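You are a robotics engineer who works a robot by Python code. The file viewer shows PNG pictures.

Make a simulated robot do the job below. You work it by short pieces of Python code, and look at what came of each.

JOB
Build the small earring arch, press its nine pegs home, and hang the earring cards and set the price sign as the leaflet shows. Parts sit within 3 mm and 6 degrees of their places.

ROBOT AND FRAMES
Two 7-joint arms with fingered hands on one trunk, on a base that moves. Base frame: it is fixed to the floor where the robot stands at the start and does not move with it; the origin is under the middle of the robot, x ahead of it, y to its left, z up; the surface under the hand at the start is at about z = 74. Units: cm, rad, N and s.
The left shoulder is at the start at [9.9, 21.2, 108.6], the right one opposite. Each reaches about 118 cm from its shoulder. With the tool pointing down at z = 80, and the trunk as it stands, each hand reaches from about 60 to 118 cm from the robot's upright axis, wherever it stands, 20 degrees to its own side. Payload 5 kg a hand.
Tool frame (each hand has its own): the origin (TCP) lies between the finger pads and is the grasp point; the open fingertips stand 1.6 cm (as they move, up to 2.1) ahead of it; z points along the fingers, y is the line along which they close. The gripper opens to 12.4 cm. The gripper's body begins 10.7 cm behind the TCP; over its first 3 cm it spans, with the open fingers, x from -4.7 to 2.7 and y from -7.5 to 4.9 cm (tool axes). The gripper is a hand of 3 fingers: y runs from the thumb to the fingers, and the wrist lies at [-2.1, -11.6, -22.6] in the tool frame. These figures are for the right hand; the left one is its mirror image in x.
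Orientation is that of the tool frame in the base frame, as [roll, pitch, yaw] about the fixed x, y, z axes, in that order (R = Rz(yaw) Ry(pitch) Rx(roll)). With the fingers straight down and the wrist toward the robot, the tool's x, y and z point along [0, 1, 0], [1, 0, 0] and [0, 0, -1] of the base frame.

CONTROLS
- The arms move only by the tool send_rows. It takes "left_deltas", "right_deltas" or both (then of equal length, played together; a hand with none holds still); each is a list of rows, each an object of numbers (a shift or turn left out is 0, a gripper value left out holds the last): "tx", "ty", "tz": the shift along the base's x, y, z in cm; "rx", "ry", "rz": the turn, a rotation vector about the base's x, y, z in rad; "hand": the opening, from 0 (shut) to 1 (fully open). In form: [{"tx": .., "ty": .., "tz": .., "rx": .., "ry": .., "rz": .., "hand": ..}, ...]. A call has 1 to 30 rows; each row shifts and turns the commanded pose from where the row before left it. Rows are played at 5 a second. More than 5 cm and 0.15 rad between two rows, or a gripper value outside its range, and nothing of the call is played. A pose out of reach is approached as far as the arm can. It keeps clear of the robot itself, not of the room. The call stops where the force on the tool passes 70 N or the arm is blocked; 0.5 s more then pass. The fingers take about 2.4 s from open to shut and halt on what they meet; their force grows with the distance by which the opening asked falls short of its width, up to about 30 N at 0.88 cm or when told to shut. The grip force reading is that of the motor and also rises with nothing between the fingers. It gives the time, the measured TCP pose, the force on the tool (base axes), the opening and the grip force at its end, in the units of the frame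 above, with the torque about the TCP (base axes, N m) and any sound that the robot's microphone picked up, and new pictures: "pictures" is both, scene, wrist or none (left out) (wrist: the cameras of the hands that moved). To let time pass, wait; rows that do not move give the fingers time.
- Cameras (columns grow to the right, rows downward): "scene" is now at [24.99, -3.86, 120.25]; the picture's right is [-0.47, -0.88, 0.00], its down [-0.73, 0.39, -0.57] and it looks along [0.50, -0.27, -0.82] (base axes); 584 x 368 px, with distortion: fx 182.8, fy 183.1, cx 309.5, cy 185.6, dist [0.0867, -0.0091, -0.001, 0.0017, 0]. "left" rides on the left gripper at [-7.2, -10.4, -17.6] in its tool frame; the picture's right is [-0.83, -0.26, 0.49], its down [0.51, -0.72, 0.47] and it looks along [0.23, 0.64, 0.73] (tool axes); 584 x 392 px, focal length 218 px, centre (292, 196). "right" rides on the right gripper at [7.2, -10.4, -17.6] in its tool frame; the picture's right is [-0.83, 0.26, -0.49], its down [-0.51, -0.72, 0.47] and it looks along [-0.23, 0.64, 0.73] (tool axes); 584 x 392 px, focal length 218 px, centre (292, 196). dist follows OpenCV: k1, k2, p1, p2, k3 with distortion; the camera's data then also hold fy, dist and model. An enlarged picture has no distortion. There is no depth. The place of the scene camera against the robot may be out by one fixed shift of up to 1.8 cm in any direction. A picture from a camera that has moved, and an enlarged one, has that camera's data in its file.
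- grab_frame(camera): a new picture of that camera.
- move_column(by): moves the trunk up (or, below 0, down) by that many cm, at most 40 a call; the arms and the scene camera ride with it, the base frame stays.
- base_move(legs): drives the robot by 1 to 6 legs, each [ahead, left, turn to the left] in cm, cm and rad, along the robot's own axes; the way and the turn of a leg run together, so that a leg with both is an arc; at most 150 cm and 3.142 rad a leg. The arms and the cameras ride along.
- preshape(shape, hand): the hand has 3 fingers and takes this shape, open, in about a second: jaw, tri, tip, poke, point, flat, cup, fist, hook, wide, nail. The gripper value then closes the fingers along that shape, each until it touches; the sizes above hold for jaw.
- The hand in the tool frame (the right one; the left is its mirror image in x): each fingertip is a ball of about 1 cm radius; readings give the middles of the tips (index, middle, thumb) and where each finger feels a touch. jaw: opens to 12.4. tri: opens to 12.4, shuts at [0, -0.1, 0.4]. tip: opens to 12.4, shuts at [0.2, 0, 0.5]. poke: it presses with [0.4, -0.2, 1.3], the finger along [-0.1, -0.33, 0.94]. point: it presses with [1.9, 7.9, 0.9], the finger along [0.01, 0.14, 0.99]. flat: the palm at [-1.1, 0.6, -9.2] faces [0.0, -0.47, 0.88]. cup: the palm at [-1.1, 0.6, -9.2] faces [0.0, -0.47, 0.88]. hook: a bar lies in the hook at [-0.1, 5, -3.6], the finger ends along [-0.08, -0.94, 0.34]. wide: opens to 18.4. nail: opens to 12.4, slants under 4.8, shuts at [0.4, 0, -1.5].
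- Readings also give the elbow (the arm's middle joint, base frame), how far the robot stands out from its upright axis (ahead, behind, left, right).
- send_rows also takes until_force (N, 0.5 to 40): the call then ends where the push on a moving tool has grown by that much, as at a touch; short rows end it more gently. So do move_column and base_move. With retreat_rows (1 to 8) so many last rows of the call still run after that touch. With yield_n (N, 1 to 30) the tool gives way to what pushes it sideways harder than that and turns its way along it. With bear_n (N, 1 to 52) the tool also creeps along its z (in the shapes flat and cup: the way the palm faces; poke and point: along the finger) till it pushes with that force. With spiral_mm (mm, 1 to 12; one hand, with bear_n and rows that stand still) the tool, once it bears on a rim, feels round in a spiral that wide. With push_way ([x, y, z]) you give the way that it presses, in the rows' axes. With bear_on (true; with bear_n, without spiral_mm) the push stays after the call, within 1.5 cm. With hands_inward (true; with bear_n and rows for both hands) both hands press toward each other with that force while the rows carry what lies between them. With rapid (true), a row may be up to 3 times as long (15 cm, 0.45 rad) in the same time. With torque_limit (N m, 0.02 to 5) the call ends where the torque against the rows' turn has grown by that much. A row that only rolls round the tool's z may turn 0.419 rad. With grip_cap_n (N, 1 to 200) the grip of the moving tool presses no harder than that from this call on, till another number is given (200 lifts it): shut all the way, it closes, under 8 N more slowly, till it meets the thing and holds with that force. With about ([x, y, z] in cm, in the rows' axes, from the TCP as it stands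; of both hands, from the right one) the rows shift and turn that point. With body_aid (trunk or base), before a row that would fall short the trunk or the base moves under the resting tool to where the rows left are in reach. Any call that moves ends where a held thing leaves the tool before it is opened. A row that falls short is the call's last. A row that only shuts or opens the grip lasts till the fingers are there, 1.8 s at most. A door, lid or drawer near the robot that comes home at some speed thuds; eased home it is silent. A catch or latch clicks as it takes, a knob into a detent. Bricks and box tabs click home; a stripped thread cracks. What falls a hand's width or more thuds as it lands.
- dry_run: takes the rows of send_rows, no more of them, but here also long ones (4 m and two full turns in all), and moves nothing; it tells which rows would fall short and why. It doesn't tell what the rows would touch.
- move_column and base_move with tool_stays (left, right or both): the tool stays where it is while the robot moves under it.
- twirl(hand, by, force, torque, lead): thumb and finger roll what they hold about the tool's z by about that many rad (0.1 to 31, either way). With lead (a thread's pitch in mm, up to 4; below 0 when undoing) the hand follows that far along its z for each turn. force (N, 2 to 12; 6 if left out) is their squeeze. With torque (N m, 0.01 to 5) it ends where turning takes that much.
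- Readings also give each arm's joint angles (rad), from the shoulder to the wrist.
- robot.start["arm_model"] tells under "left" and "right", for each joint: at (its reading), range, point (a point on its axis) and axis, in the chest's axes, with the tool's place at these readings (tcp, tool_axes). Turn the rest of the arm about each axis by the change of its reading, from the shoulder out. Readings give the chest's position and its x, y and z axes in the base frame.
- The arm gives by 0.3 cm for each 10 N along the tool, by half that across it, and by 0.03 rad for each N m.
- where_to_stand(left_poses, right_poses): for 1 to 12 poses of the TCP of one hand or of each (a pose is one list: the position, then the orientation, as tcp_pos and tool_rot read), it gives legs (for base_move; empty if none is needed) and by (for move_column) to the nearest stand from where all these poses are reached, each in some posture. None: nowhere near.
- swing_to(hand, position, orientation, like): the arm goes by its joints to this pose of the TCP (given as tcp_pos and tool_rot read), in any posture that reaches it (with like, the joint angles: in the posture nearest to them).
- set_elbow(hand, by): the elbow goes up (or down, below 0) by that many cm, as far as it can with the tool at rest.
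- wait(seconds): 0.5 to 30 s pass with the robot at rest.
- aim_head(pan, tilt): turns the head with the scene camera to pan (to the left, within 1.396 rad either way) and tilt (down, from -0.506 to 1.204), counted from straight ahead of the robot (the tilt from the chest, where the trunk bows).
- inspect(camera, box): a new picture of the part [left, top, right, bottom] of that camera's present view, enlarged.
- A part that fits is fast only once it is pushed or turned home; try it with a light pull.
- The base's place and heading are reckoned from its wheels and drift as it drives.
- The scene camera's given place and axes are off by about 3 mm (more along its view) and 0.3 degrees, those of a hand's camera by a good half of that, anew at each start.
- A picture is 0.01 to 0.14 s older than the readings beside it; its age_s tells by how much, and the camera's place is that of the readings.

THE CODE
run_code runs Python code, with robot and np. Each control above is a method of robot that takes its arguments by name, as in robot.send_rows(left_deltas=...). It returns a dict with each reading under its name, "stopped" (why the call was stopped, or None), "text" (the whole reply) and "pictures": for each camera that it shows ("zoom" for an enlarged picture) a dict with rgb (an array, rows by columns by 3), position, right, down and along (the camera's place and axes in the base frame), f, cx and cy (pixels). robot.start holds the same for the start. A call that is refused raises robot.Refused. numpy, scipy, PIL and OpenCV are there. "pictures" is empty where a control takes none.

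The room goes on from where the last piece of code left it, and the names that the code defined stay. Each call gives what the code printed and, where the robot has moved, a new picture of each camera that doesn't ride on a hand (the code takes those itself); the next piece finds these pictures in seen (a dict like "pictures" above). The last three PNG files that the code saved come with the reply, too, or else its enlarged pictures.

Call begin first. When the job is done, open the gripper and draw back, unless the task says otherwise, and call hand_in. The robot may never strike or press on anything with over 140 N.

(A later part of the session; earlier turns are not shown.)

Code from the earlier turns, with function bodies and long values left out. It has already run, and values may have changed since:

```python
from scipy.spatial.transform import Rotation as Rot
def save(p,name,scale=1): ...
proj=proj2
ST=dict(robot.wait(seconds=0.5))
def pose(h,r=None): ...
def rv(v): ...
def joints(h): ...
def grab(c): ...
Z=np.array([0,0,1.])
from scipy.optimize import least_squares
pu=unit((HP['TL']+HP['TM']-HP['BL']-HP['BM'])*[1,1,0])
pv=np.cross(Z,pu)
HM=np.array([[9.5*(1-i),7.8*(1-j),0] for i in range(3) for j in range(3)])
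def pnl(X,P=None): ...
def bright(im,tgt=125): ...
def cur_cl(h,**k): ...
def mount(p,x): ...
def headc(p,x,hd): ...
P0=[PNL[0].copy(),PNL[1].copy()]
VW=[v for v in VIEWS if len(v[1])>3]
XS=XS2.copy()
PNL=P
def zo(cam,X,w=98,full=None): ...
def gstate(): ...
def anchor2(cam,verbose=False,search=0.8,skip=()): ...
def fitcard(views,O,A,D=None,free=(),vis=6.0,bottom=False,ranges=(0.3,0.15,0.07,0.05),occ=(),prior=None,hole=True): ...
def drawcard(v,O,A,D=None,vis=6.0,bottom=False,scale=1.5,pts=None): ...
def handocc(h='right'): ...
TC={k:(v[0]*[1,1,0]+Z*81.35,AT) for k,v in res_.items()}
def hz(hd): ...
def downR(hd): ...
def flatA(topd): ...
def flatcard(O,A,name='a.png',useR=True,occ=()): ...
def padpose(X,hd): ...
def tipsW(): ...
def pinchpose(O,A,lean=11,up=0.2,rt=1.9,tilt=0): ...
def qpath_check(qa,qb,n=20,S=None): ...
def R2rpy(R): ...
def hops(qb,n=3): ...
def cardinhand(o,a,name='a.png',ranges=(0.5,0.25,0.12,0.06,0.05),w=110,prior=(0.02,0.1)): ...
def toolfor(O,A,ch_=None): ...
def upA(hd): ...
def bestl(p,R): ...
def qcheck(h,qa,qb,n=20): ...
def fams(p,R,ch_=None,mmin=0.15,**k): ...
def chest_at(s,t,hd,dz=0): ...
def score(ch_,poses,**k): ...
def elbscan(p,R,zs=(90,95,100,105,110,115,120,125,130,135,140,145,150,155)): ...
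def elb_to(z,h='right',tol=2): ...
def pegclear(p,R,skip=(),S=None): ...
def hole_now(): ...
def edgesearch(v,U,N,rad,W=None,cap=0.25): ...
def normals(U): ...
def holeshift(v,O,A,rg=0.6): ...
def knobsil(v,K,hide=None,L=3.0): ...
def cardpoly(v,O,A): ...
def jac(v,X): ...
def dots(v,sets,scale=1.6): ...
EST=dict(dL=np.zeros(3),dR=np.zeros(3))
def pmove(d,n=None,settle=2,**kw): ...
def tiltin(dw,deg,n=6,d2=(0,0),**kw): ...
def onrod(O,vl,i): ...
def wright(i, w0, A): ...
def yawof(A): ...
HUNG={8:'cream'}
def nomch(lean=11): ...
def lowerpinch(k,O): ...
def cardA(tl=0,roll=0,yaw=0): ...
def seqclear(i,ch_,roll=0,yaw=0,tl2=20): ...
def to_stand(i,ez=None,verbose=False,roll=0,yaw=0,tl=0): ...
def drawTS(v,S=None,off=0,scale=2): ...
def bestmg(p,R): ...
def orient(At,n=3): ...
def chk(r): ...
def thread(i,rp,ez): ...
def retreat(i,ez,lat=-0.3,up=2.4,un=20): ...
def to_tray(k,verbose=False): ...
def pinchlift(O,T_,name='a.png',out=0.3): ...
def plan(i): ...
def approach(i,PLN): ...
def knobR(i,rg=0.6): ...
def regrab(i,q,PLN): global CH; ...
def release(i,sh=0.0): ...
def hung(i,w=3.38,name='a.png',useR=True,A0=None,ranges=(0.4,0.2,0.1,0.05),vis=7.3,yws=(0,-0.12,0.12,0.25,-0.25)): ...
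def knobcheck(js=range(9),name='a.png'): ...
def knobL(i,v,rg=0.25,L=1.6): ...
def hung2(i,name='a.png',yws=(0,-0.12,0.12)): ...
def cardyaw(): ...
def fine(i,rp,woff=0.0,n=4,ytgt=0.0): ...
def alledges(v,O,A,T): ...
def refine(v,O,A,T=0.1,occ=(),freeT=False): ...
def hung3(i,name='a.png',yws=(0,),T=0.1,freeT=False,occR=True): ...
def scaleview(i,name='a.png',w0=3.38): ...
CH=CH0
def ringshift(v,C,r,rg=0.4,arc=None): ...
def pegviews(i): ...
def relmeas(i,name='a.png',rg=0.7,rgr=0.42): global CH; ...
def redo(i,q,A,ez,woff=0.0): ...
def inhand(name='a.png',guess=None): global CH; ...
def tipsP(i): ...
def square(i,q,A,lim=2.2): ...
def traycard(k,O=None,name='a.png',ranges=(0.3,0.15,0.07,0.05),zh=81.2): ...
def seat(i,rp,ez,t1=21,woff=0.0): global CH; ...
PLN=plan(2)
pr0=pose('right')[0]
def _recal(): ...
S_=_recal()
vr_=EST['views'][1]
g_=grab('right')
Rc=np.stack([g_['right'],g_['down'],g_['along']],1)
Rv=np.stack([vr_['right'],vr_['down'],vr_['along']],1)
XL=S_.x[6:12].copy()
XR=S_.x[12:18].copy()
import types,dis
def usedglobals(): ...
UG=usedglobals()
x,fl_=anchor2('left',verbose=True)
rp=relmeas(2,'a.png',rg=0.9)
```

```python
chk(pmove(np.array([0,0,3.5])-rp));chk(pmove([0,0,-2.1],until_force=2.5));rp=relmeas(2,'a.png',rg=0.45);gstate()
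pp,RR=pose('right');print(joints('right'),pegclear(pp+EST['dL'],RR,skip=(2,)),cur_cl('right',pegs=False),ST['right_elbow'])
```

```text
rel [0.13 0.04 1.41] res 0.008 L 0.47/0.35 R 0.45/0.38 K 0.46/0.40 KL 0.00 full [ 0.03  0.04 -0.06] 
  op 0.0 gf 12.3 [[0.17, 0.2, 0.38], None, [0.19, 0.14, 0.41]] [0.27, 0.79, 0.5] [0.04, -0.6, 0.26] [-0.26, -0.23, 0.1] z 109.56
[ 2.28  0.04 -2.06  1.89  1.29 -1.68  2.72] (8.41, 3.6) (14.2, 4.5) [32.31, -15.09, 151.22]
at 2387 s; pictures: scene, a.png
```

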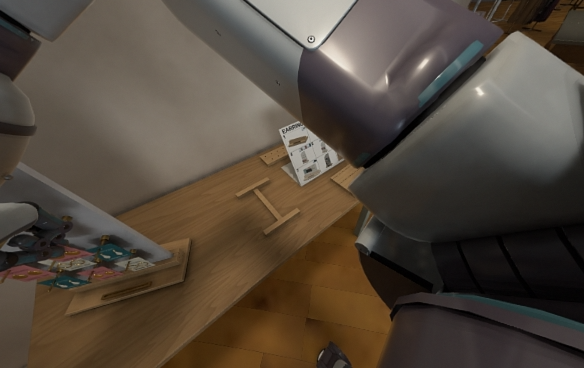

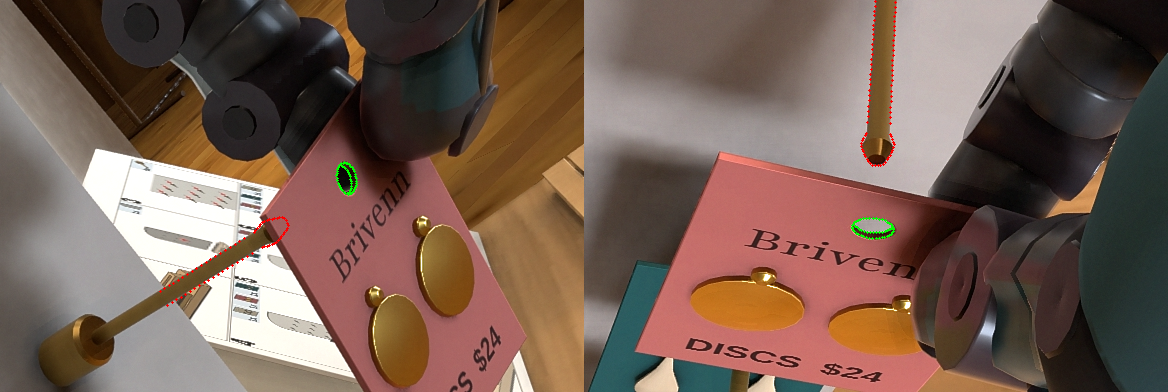

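```python
rp=thread(2,rp,PLN[3]+2)
```

```text
elbow [32.31, -15.09, 151.22] [ 2.28  0.04 -2.06  1.89  1.29 -1.68  2.72]
rel [0.13 0.03 1.4 ] res 0.006 L 0.46/0.35 R 0.44/0.35 K 0.46/0.40 KL 0.00 full [ 0.02  0.02 -0.03] 
rel [0.01 0.01 0.94] res 0.001 L 0.47/0.36 R 0.45/0.35 K 0.46/0.43 KL 0.00 full [-0.1  -0.07  0.16] 
rel [ 0.   -0.03  0.38] res 0.000 L 0.48/0.35 R 0.46/0.35 K 0.48/0.48 KL 0.00 lat [ 0.09  0.01 -0.12] 
rel [-0.03 -0.05 -0.14] res 0.000 L 0.46/0.37 R 0.44/0.37 K 0.48/0.47 KL 0.00 lat [ 0.01  0.1  -0.05] 
  op 0.0 gf 12.1 [[0.1, 0.17, 0.42], None, [0.25, 0.09, 0.44]] [0.27, 0.79, 0.5] [0.04, -0.6, 0.26] [0.62, 0.22, 0.16] z 109.47
rel [-0.05  0.02 -0.95] res 0.001 L 0.40/0.33 R 0.38/0.33 K 0.41/0.31 KL 0.00 full [-0.02  0.01  0.03] 
[ 2.27  0.06 -2.09  1.88  1.26 -1.66  2.69]
at 2392 s; pictures: scene, a.png
```

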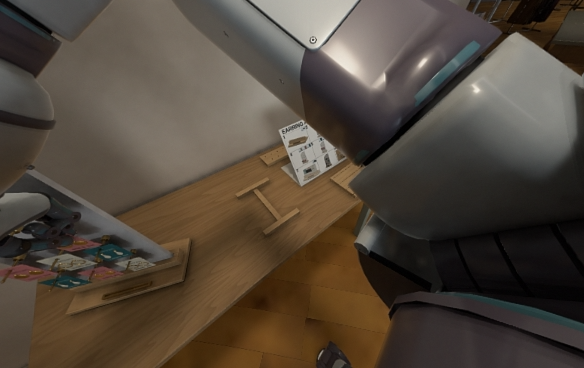

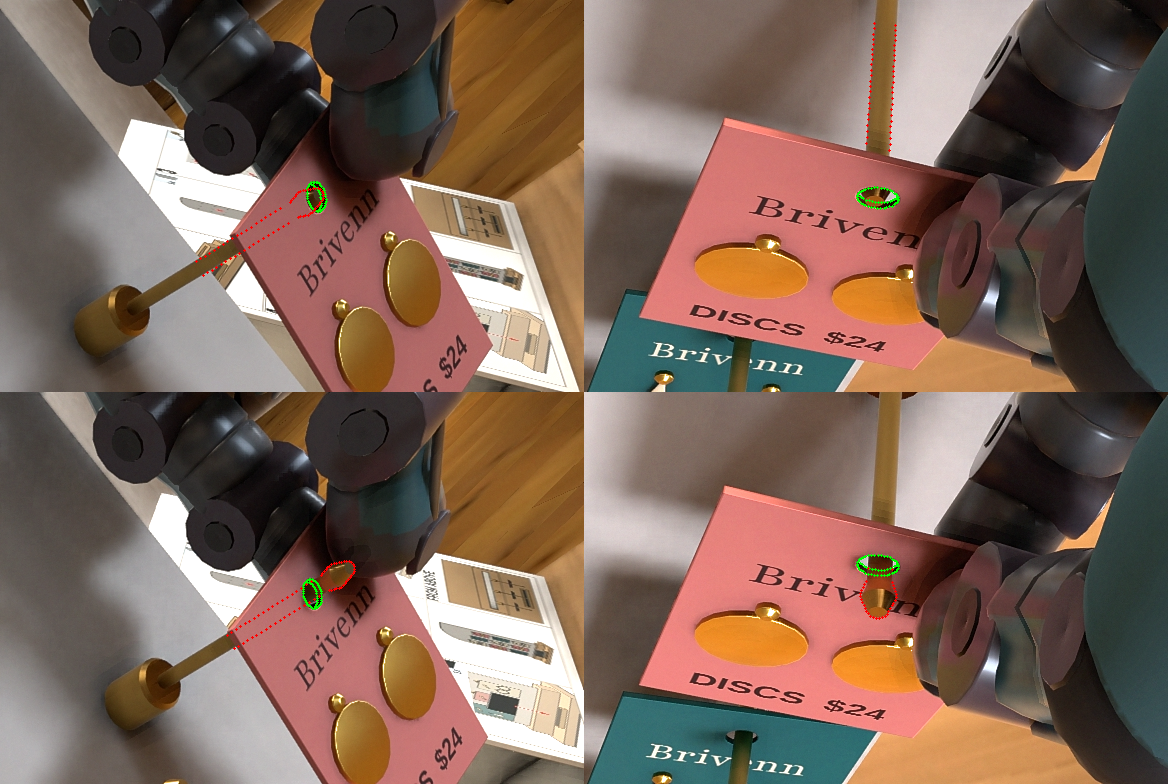

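```python
rp=seat(2,rp,PLN[3]+1,t1=PLN[2])
```

```text
elbow [32.68, -13.7, 151.44] [ 2.28  0.   -2.13  1.88  1.2  -1.72  2.75]
rel [ 0.04 -0.   -1.46] res 0.009 L 0.39/0.33 R 0.38/0.31 K 0.36/0.33 KL 0.47 full [ 0.1  -0.07 -0.08] 
[ 2.25 -0.03 -2.15  1.88  1.12 -1.82  2.79]
elbow [32.83, -11.84, 149.48] [ 2.25 -0.03 -2.15  1.88  1.12 -1.82  2.79]
inhand [ 1.78 -0.24  0.74] [ 0.17  0.07 -0.98] [-0.21 -0.97 -0.11] 0.0031 105 slide -0.22 pinch [ 0.09 -1.69  0.06] gf 12.4
yaw,tilt (-0.21752576398088422, 21.2284820777149)
rel [ 0.01  0.11 -2.25] res 0.006 L 0.37/0.32 R 0.35/0.29 K 0.38/0.33 KL 0.50 full [-0.02 -0.12  0.05] 
rel [-0.01 -0.12 -2.23] res 0.006 L 0.36/0.31 R 0.37/0.33 K 0.38/0.34 KL 0.49 full [-0.1   0.08  0.06] 
rel [-0.02 -0.01 -2.8 ] res 0.007 L 0.37/0.32 R 0.36/0.28 K 0.41/0.33 KL 0.49 full [ 0.    0.03 -0.01] 
[ 2.25 -0.02 -2.15  1.88  1.11 -1.81  2.78] (7.73, 0.56) w 3.25 aim 3.27
at 2398 s; pictures: scene, b.png, c.png
```

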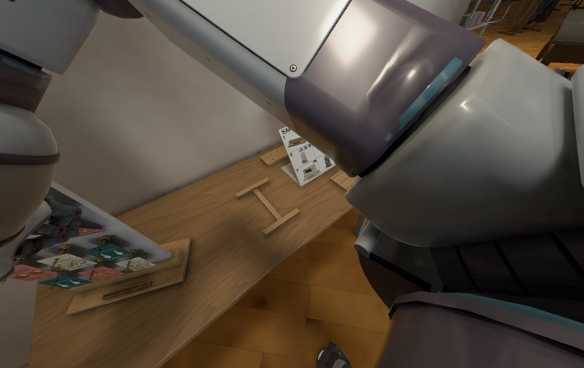

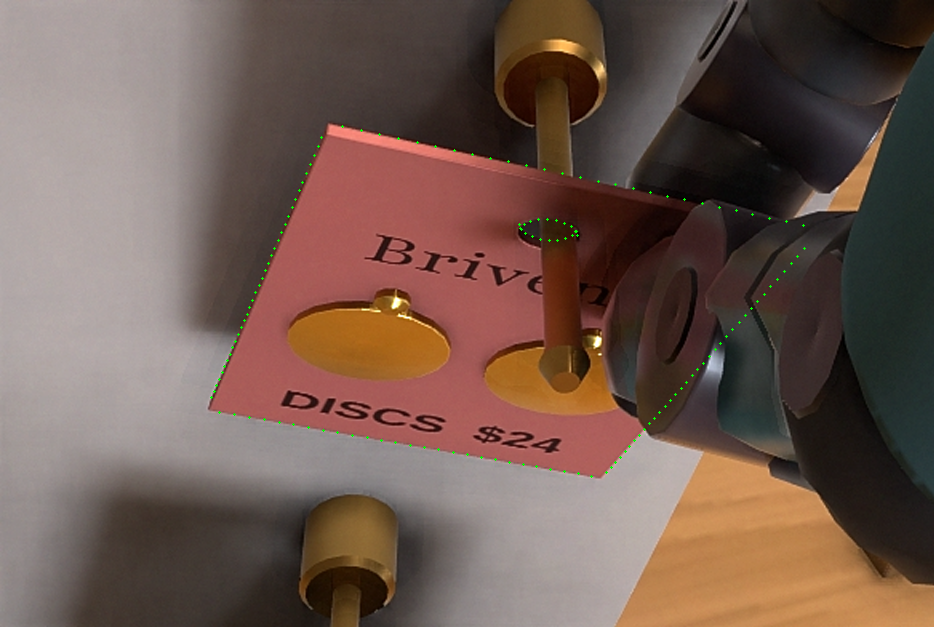

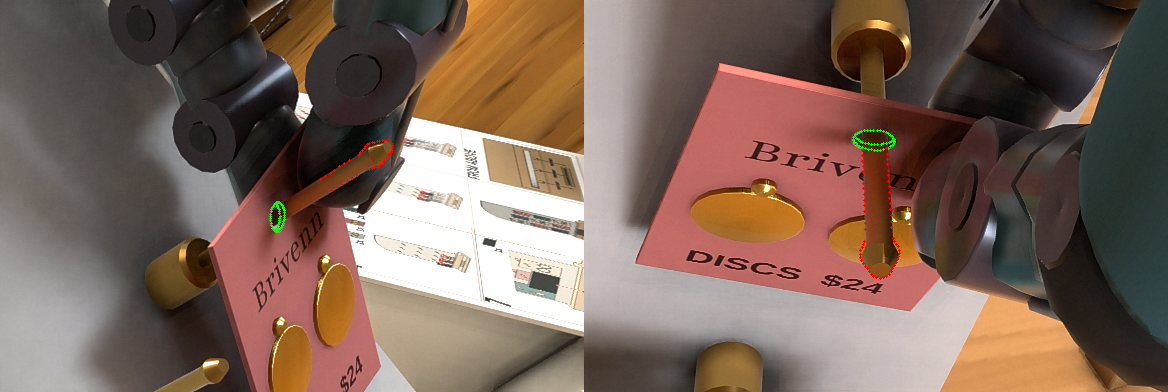

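```python
q,A=release(2); gstate()
```

```text
card 2 up -0.15 left 0.02 w 3.32 yaw -1.4 pitch -0.1 roll -0.1 0.0053 130
two views: [-0.26 -0.18  3.22] res 0.052 left only [-0.15  0.01  3.31] yaw L -1.4 R -1.7 99 knobs 0.49 0.40
tips [[0.75, -2.01, -1.62], [-0.54, -1.47, 1.67]]
  op 1.41 gf 0.1 None [0.17, 1.75, 0.54] [0.02, -1.82, 0.28] [-0.06, 0.07, 0.06] z 109.49
at 2402 s; pictures: scene, b.png
```

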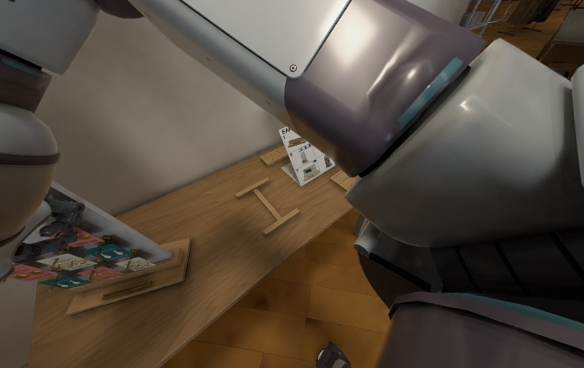

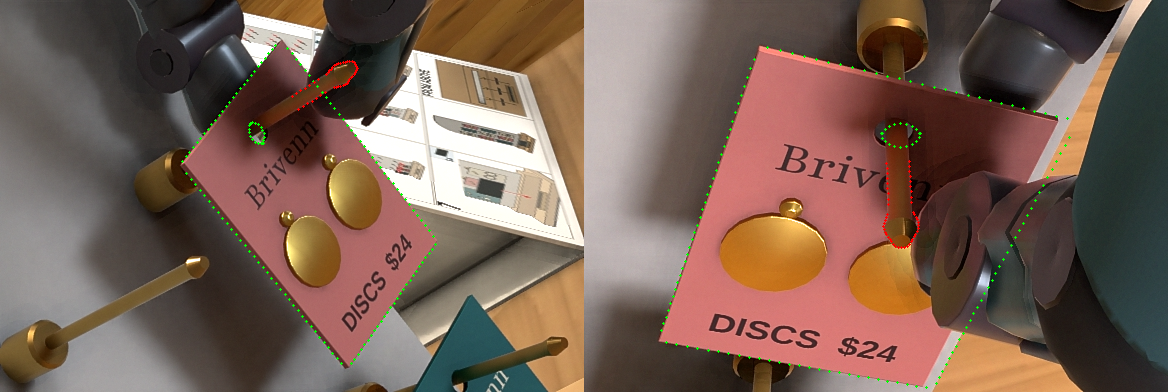

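```python
retreat(2,PLN[3]+1,lat=-0.4,up=2.2,un=15); HUNG[2]='pink'
q,A=hung2(2,'b.png'); scaleview(2)
```

```text
[(8.01, 0.55), (8.71, 0.65), (8.86, 2.53), (10.43, 8.52)]
every row is in reach
[ 2.27  0.02 -1.96  1.94  1.31 -1.79  2.77]
card 2 up -0.19 left -0.06 w 3.25 yaw -1.5 pitch -0.1 roll -0.1 0.0043 134
two views: [-0.18 -0.    3.33] res 0.001 left only [-0.18  0.01  3.34] yaw L -1.5 R -1.3 135 knobs 0.46 0.40
at 2408 s; pictures: scene, b.png, a.png
```

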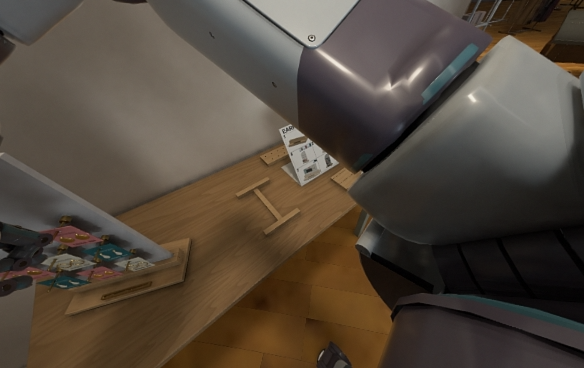

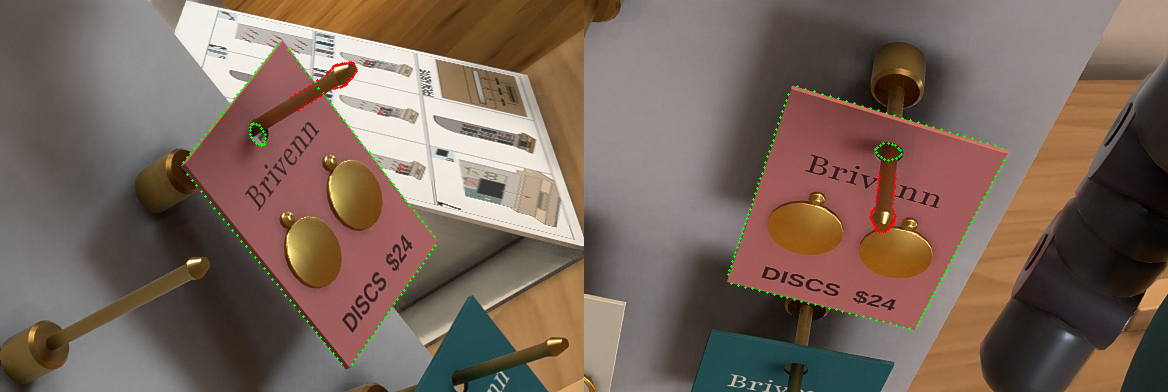

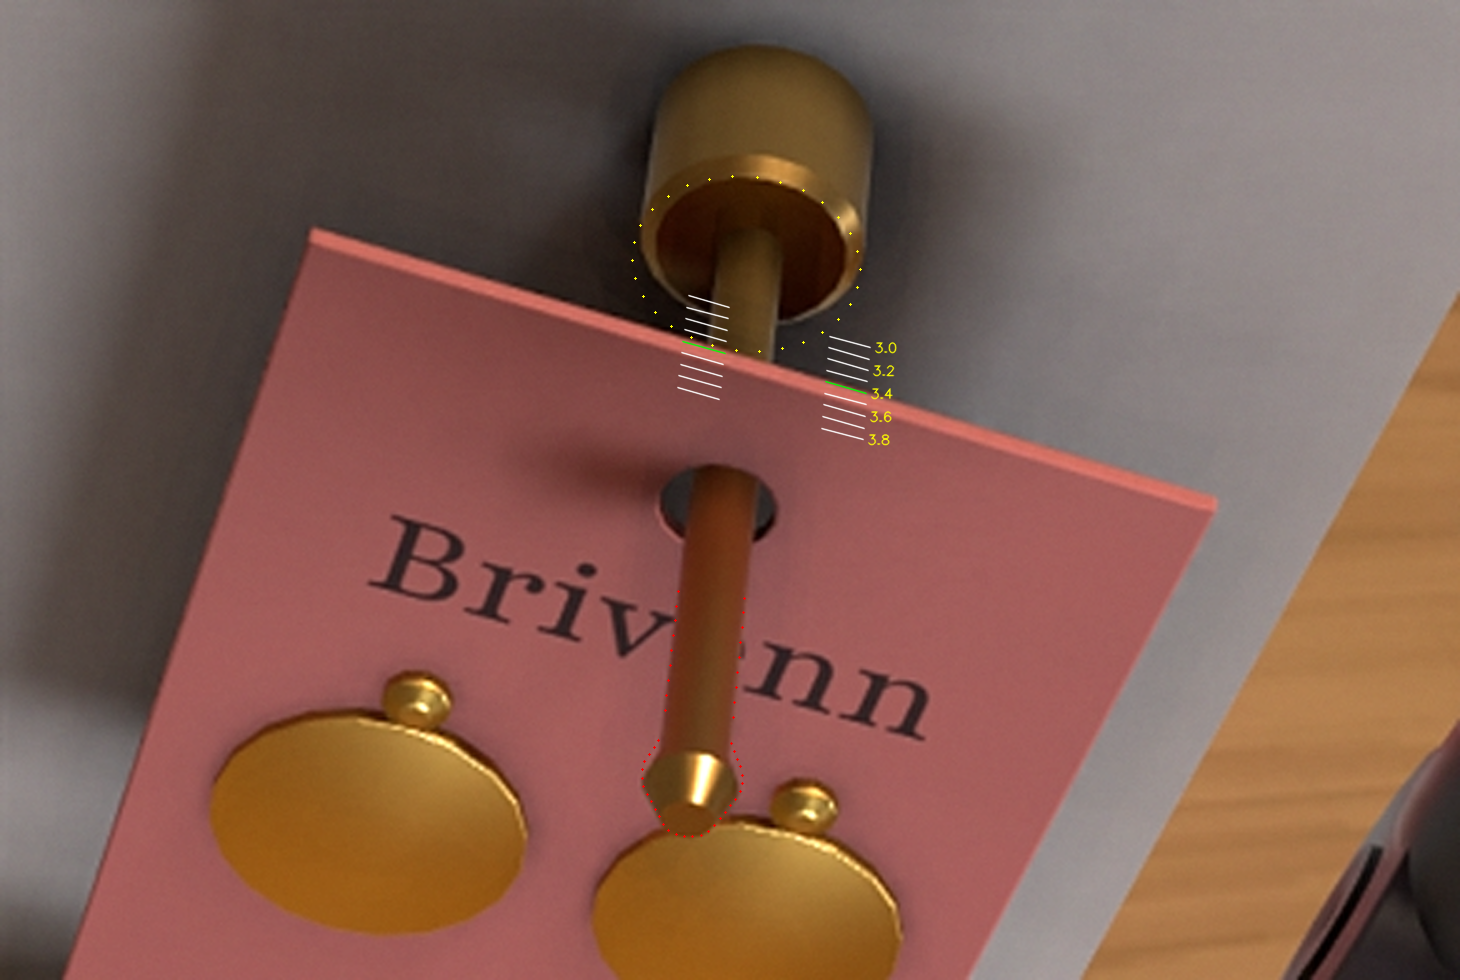

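```python
TC['t2']=(TC['t2'][0]-pu*0.25+pv*0.15,TC['t2'][1])
to_tray('t2'); O,A=traycard('t2',name='b.png')
```

```text
elbow [-0.4, -56.77, 106.17] [ 0.51  0.96 -0.37  2.12  0.56 -1.19  0.89]
[-0.5   0.95  0.81  1.42  1.58 -0.72 -0.38]
t2 [-14.21 -55.34  81.13] [-14.25 -55.33  81.2 ] rot [ 1.5 -0.  -0. ] 0.0027 68
at 2435 s; pictures: scene, b.png
```

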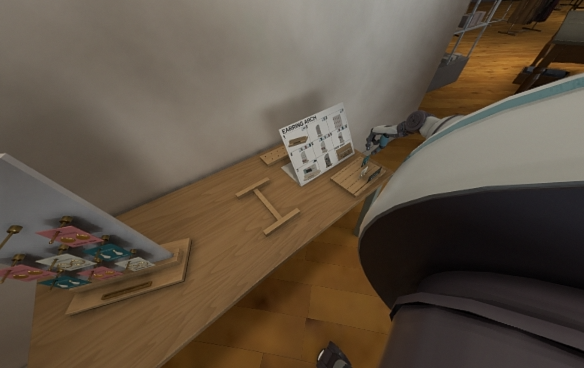

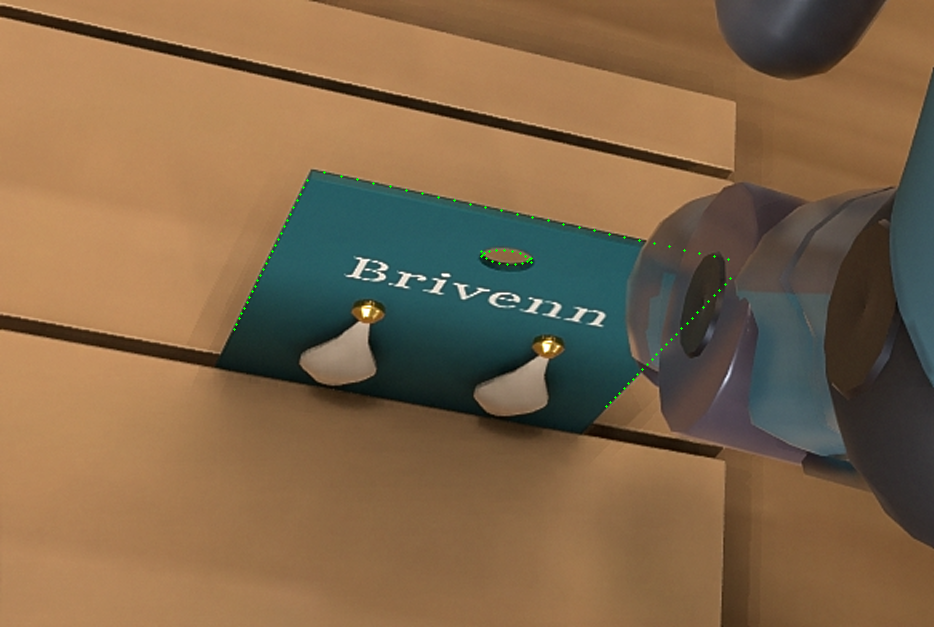

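```python
O,T_=lowerpinch('t2',O)
```

```text
t2 [-14.37 -55.43  81.03] [-14.48 -55.39  81.2 ] rot [ 1.6  0.3 -0.1] 0.0022 65
[[0.05, -2.37, -2.09], [-0.17, -1.92, 1.66]]
at 2438 s; pictures: scene, a.png
```

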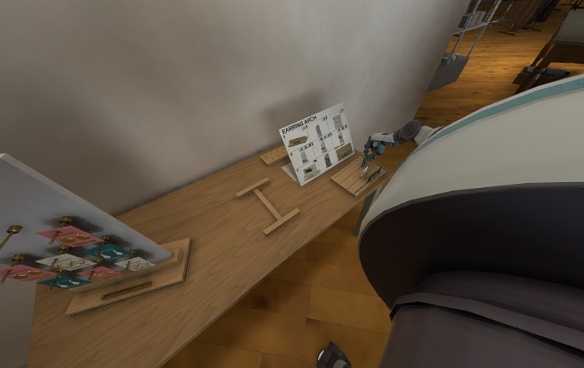

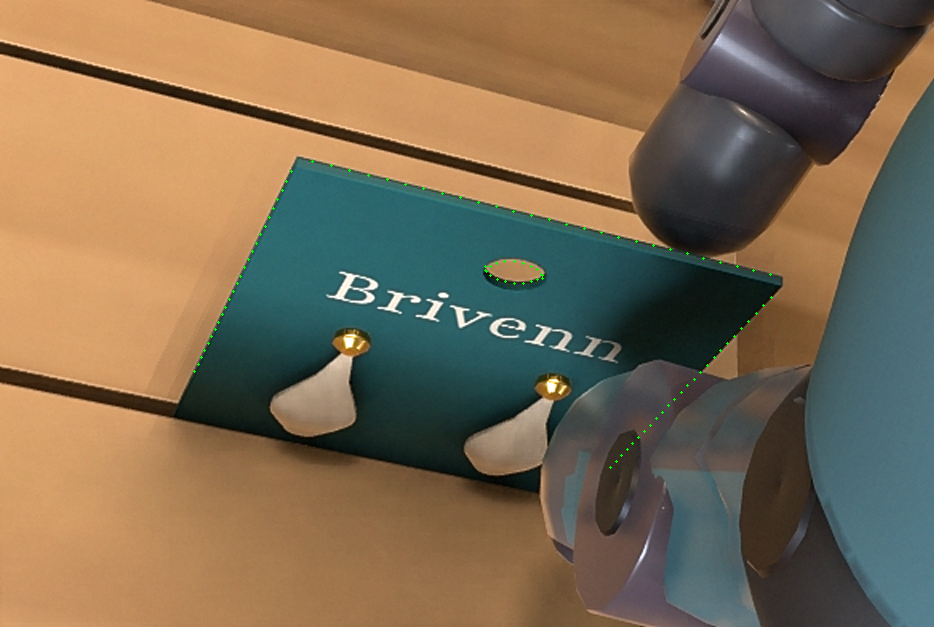

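```python
pinchlift(O,T_+np.array([0,0.1,0]),out=0.15); PLN=plan(1)
```

```text
op 0.0 gf 12.0 [[0.27, 0.11, 0.54], None, [0.18, -0.01, 0.31]] [0.49, 0.83, 0.59] [0.03, -0.83, 0.17] [1.37, -0.56, 0.24] z 81.76
  op 0.0 gf 5.4 [[0.22, -0.04, 0.49], None, [0.19, -0.08, 0.44]] [0.27, 0.68, 0.51] [-0.02, -0.93, 0.29] [-0.21, -0.37, -0.45] z 92.96
inhand [ 1.83 -0.4   0.95] [ 0.17  0.1  -0.98] [-0.18 -0.97 -0.13] 0.0031 111 slide -0.41 pinch [ 0.27 -1.79  0.12] gf 5.4
plan 1 roll -1.5 yaw 0 tilt 18 pegs 3.89 panel 0.5 margin (0.27, 148)
at 2444 s; pictures: scene, a.png
```

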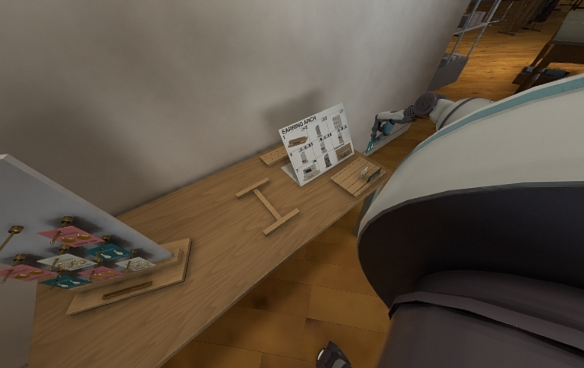

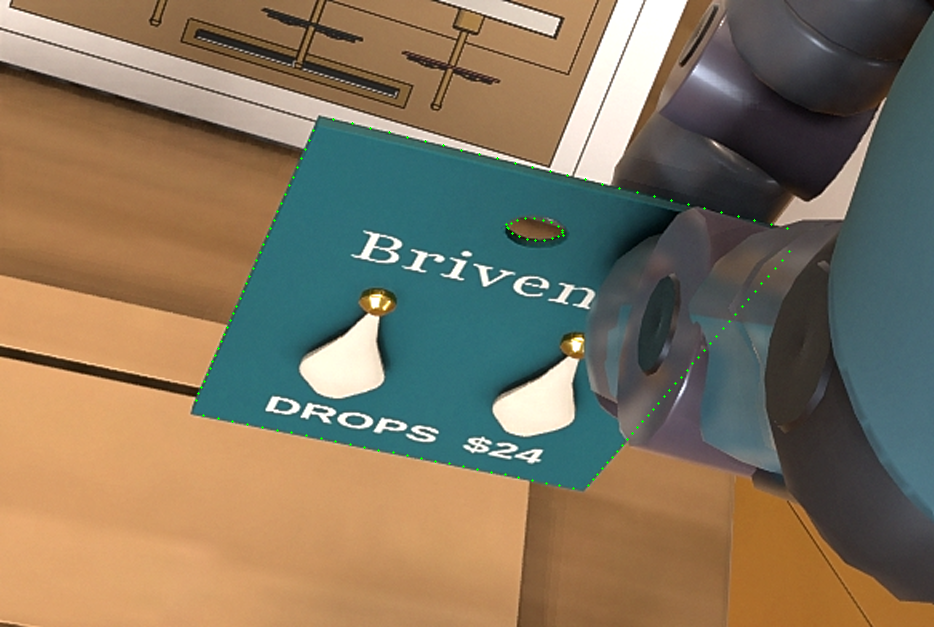

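```python
rp=approach(1,PLN); print(cur_cl('right',pegs=False), ST['right_elbow'])
```

```text
elbow [11.63, -60.52, 137.52] [ 2.21  1.16 -2.47  2.13  0.4  -0.76  1.84]
elbow [25.92, -42.01, 151.79] [ 2.38  0.62 -2.15  2.39  0.95 -1.41  2.33]
elbow [33.25, -18.06, 150.44] [ 2.26  0.1  -1.99  2.07  1.23 -1.66  2.66]
elbow [30.35, -5.51, 151.07] [ 2.29 -0.17 -2.09  1.69  1.37 -1.64  2.67]
  op 0.0 gf 5.9 [[0.32, 0.03, 0.42], None, [0.15, -0.1, 0.38]] [0.45, 0.23, 0.52] [0.1, -0.91, 0.24] None z 109.89
rel [ 0.24 -0.12  4.35] res 0.006 L 0.44/0.36 R 0.44/0.40 K 0.47/0.41 KL 0.44 full [-0.08  0.01  0.1 ] 
rel [0.07 0.05 1.41] res 0.001 L 0.47/0.37 R 0.43/0.39 K 0.46/0.41 KL 0.00 full [-0.07 -0.02  0.1 ] 
  op 0.0 gf 5.3 [[0.28, 0.15, 0.4], None, [0.22, -0.06, 0.38]] [0.39, 0.62, 0.46] [0.0, -0.81, 0.19] [0.05, 0.41, -0.11] z 110.1
[ 2.11 -0.02 -1.9   1.67  1.13 -1.83  2.52] (4.34, 3.53)
(10.5, 4.6) [34.77, -11.81, 143.11]
at 2477 s; pictures: scene, a.png
```

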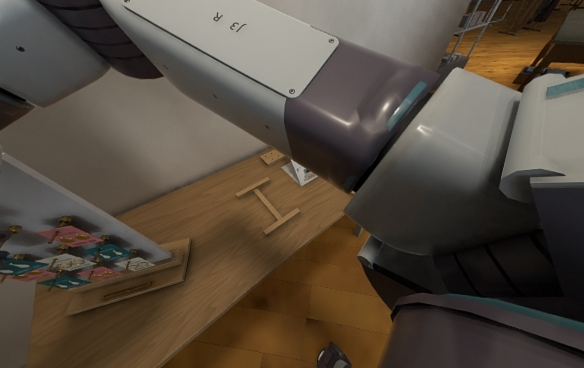

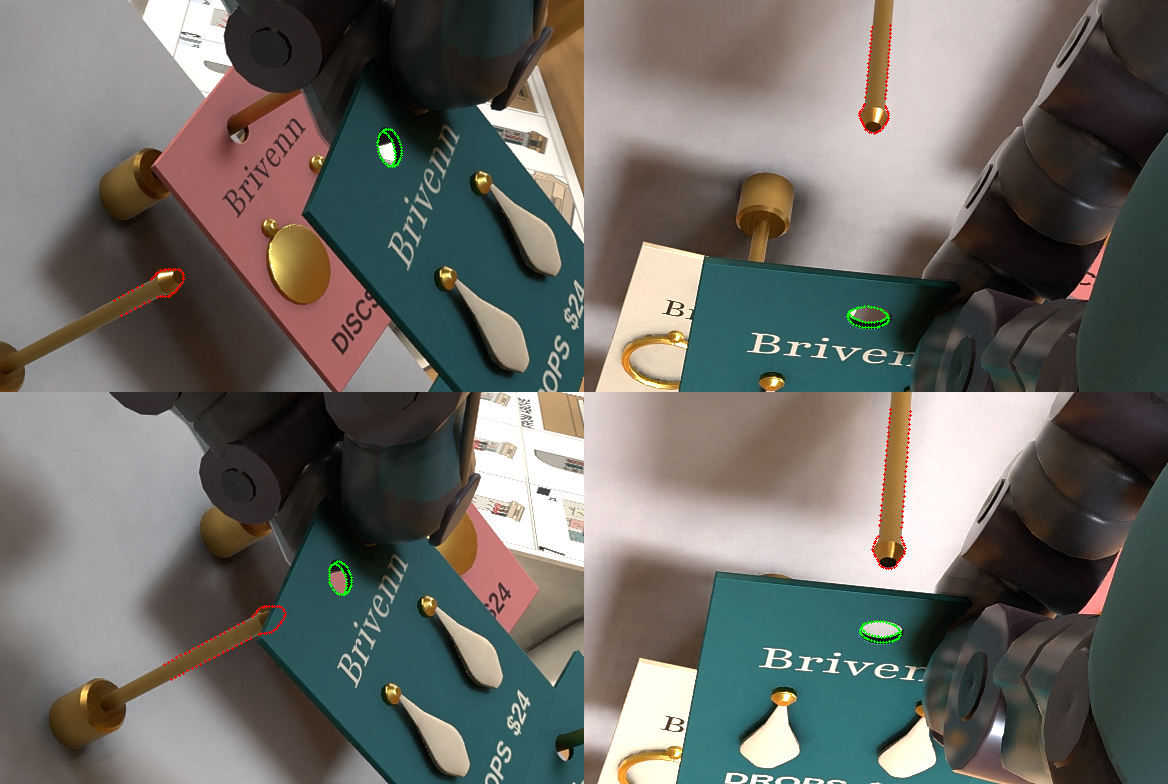

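```python
old=CH; 
try: inhand('b.png',guess=CH)
except RuntimeError as e: print(e)
print(old[0],CH[0]); print('yaw,tilt',cardyaw())
```

```text
inhand [ 1.75 -0.57  1.06] [ 0.29  0.11 -0.95] [-0.25 -0.95 -0.18] 0.0032 97 slide -0.22 pinch [ 0.3  -1.75  0.07] gf 5.3
[ 1.8  -0.51  1.  ] [ 1.75 -0.57  1.06]
yaw,tilt (3.678340133324535, 3.4974305585631393)
at 2477 s; pictures: b.png
```

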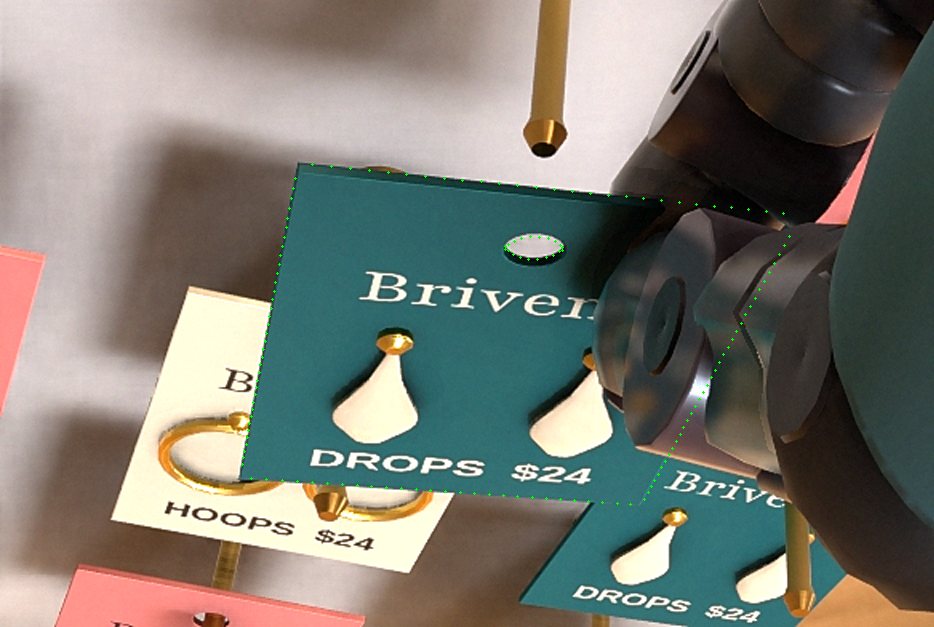

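```python
CH=(old[0],CH[1]); rp=thread(1,rp,PLN[3]+2)
```

```text
elbow [31.96, -8.54, 149.88] [ 2.28 -0.09 -2.07  1.67  1.31 -1.64  2.6 ]
rel [ 0.1  -0.01  1.38] res 0.001 L 0.47/0.38 R 0.47/0.38 K 0.46/0.41 KL 0.00 full [ 0.06 -0.11 -0.04] 
rel [-0.18  0.1   1.12] res 0.007 L 0.47/0.42 R 0.48/0.39 K 0.46/0.41 KL 0.00 full [-0.19  0.09  0.22] 
rel [-0.06 -0.05  0.38] res 0.000 L 0.47/0.37 R 0.49/0.39 K 0.47/0.47 KL 0.00 lat [-0.08  0.02  0.11] 
rel [ 0.05  0.01 -0.01] res 0.000 L 0.50/0.39 R 0.49/0.41 K 0.47/0.46 KL 0.00 lat [-0.03  0.02  0.03] 
  op 0.0 gf 5.5 [[0.27, -0.07, 0.38], None, [0.27, -0.24, 0.45]] [0.41, 0.28, 0.47] [0.06, -1.05, 0.33] [0.28, 0.03, 0.19] z 110.2
rel [ 0.09 -0.03 -0.88] res 0.013 L 0.43/0.34 R 0.40/0.34 K 0.48/0.43 KL 0.00 full [-0.02  0.06  0.  ] 
[ 2.16 -0.01 -1.98  1.66  1.18 -1.74  2.52]
at 2483 s; pictures: scene, a.png
```

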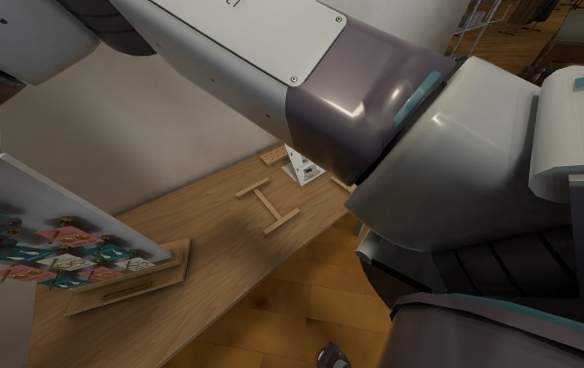

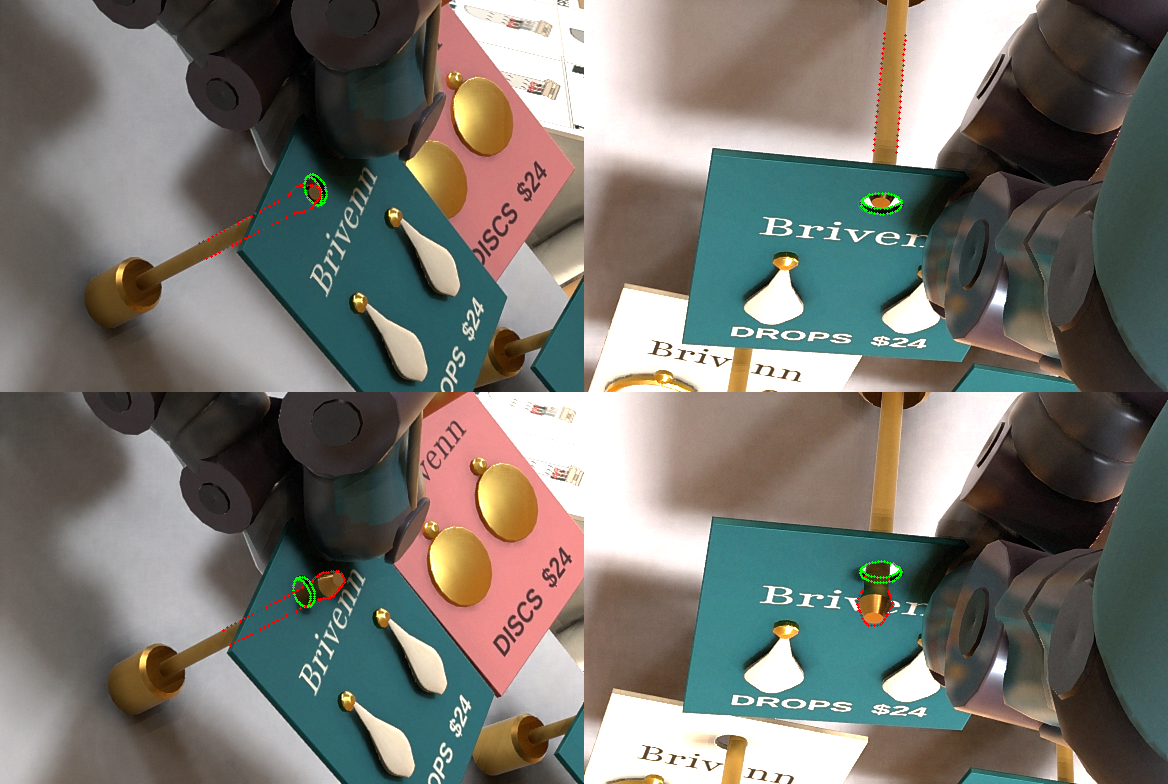

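```python
rp=seat(1,rp,PLN[3]+1,t1=PLN[2])
```

```text
elbow [32.91, -9.31, 147.94] [ 2.22 -0.09 -2.09  1.66  1.16 -1.73  2.6 ]
rel [-0.12 -0.03 -1.63] res 0.005 L 0.40/0.34 R 0.39/0.30 K 0.47/0.42 KL 0.45 full [ 0.01 -0.05  0.  ] 
[ 2.07 -0.06 -1.99  1.65  0.93 -1.94  2.54]
elbow [32.45, -6.73, 147.97] [ 2.22 -0.14 -2.15  1.65  1.12 -1.78  2.64]
inhand [ 1.62 -0.87  1.12] [ 0.34 -0.01 -0.94] [-0.34 -0.93 -0.12] 0.0031 90 slide -0.11 pinch [ 0.22 -1.69  0.03] gf 5.4
Traceback (most recent call last):
  File "code417", line 1, in <module>
    rp=seat(1,rp,PLN[3]+1,t1=PLN[2])
  File "code379", line 8, in seat
    send('right',[{}]);old=CH;inhand('b.png',guess=CH);CH=(old[0],CH[1]);print('yaw,tilt',cardyaw());rp=relmeas(i,None,rg=0.35)
                              ~~~~~~^^^^^^^^^^^^^^^^^^
RuntimeError: weak in-hand fit
at 2491 s; pictures: scene, b.png
```

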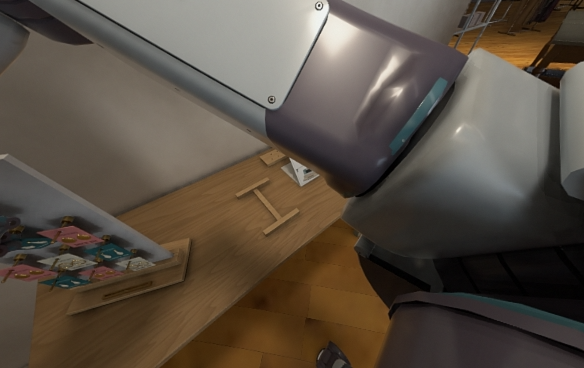

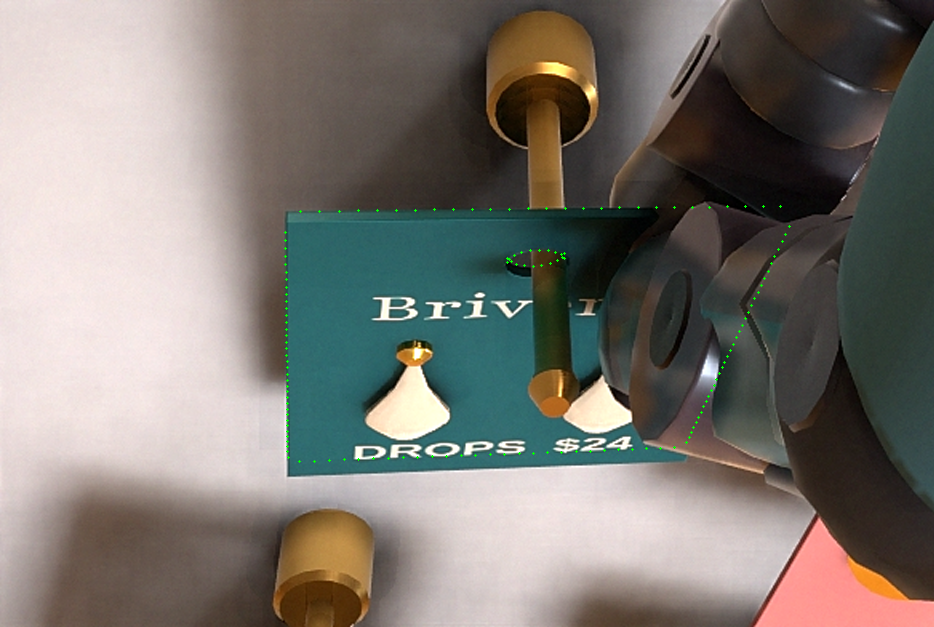

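```python
pp,RR=pose('right');O,A=hole_now();full=grab('right');v=zo('right',O-A[:,0]*2.0,w=110,full=full);res=[]
for dt in (-9,-6,-3,0,3,6,9):
    for dy in (-4,0,4):
        O_,A_,D_,e_,ni_=fitcard([v],O,rv(A[:,1]*np.radians(dt))@rv(A[:,0]*np.radians(dy))@A,occ=handocc(),prior=(0.05,1.0),ranges=(0.3,0.15,0.07,0.05));res.append((ni_,e_,O_,A_))
res.sort(key=lambda t:-t[0]);print([(t[0],round(t[1],4)) for t in res[:6]]);ni_,e_,O_,A_=res[0]
print(RR.T@(O_-pp),(RR.T@A_).T.round(2)); save(drawcard(v,O_,A_,scale=1.6),'b.png');gstate()
l_=PNL[1].T@A_;print('yaw',np.degrees(np.arctan2(l_[2,1],l_[1,1])),'tilt',np.degrees(np.arcsin(-l_[0,2])),'roll',np.degrees(np.arcsin(l_[0,1])))
x,fl_=anchor2('left');save(bright(mount(zo('left',O_-Z*2,w=110,full=fl_),x)['rgb']),'a.png',1.6)
```

```text
[(66, 0.003), (66, 0.0033), (65, 0.0036), (65, 0.0032), (65, 0.0034), (65, 0.0033)]
[ 1.6  -0.84  1.22] [[ 0.35  0.   -0.94]
 [ 0.87 -0.36  0.32]
 [-0.34 -0.93 -0.13]]
  op 0.0 gf 5.4 [[0.3, -0.1, 0.34], None, [0.3, -0.11, 0.41]] [0.44, 0.35, 0.5] [-0.03, -0.92, 0.25] [0.41, -0.11, 0.13] z 110.18
yaw 3.5776217370552303 tilt 21.58700467256113 roll -15.348723958569053
at 2491 s; pictures: b.png, a.png
```

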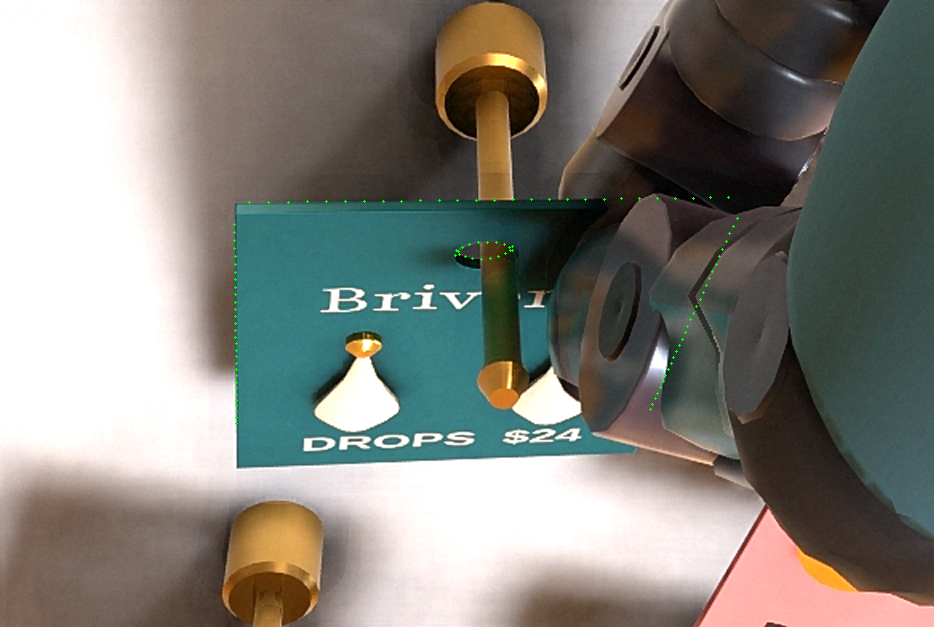

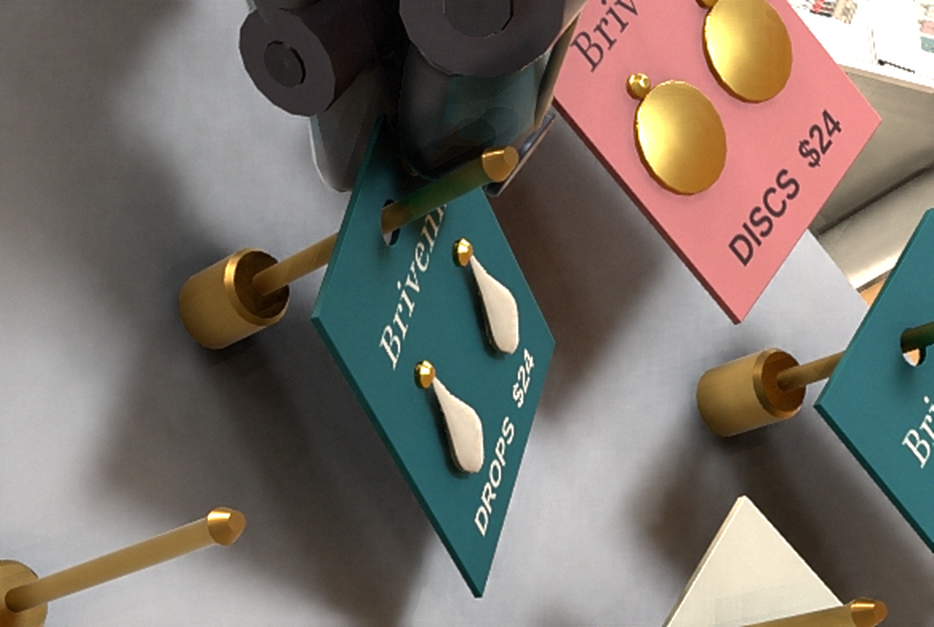

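```python
def inhand2(name='b.png',dts=(-8,-4,0,4,8),dys=(-4,0,4)):
    global CH
    pp,RR=pose('right');O,A=hole_now();fr=grab('right');vr=zo('right',O-A[:,0]*2.0,w=110,full=fr)
    x,fl=anchor2('left');vl=dict(mount(zo('left',O-A[:,0]*2.5,w=98,full=fl),x));vl['position']=vl['position']-EST['dL'];res=[]
    for dt in dts:
        for dy in dys:
            O_,A_,D_,e_,ni_=fitcard([vr,vl],O,rv(A[:,1]*np.radians(dt))@rv(A[:,0]*np.radians(dy))@A,vis=7.5,bottom=True,occ=handocc(),prior=(0.05,0.3),ranges=(0.4,0.2,0.1,0.05));res.append((ni_,e_,O_,A_))
    res.sort(key=lambda t:-t[0]);print([(t[0],round(t[1],4)) for t in res[:4]]);ni_,e_,O_,A_=res[0]
    l_=PNL[1].T@A_;print('yaw %.1f tilt %.1f roll %.1f'%(np.degrees(np.arctan2(l_[2,1],l_[1,1])),np.degrees(np.arcsin(-l_[0,2])),np.degrees(np.arcsin(l_[0,1]))),(RR.T@(O_-pp)).round(2))
    save(np.hstack([drawcard(w_,O_,A_,vis=7.5,bottom=True,scale=1.1) for w_ in (vl,vr)]),name);return (RR.T@(O_-pp),RR.T@A_)
CH2=inhand2()
```

```text
[(214, 0.0033), (213, 0.0034), (213, 0.0049), (212, 0.0034)]
yaw 3.3 tilt 21.0 roll -15.4 [ 1.61 -0.89  1.13]
at 2491 s; pictures: b.png
```

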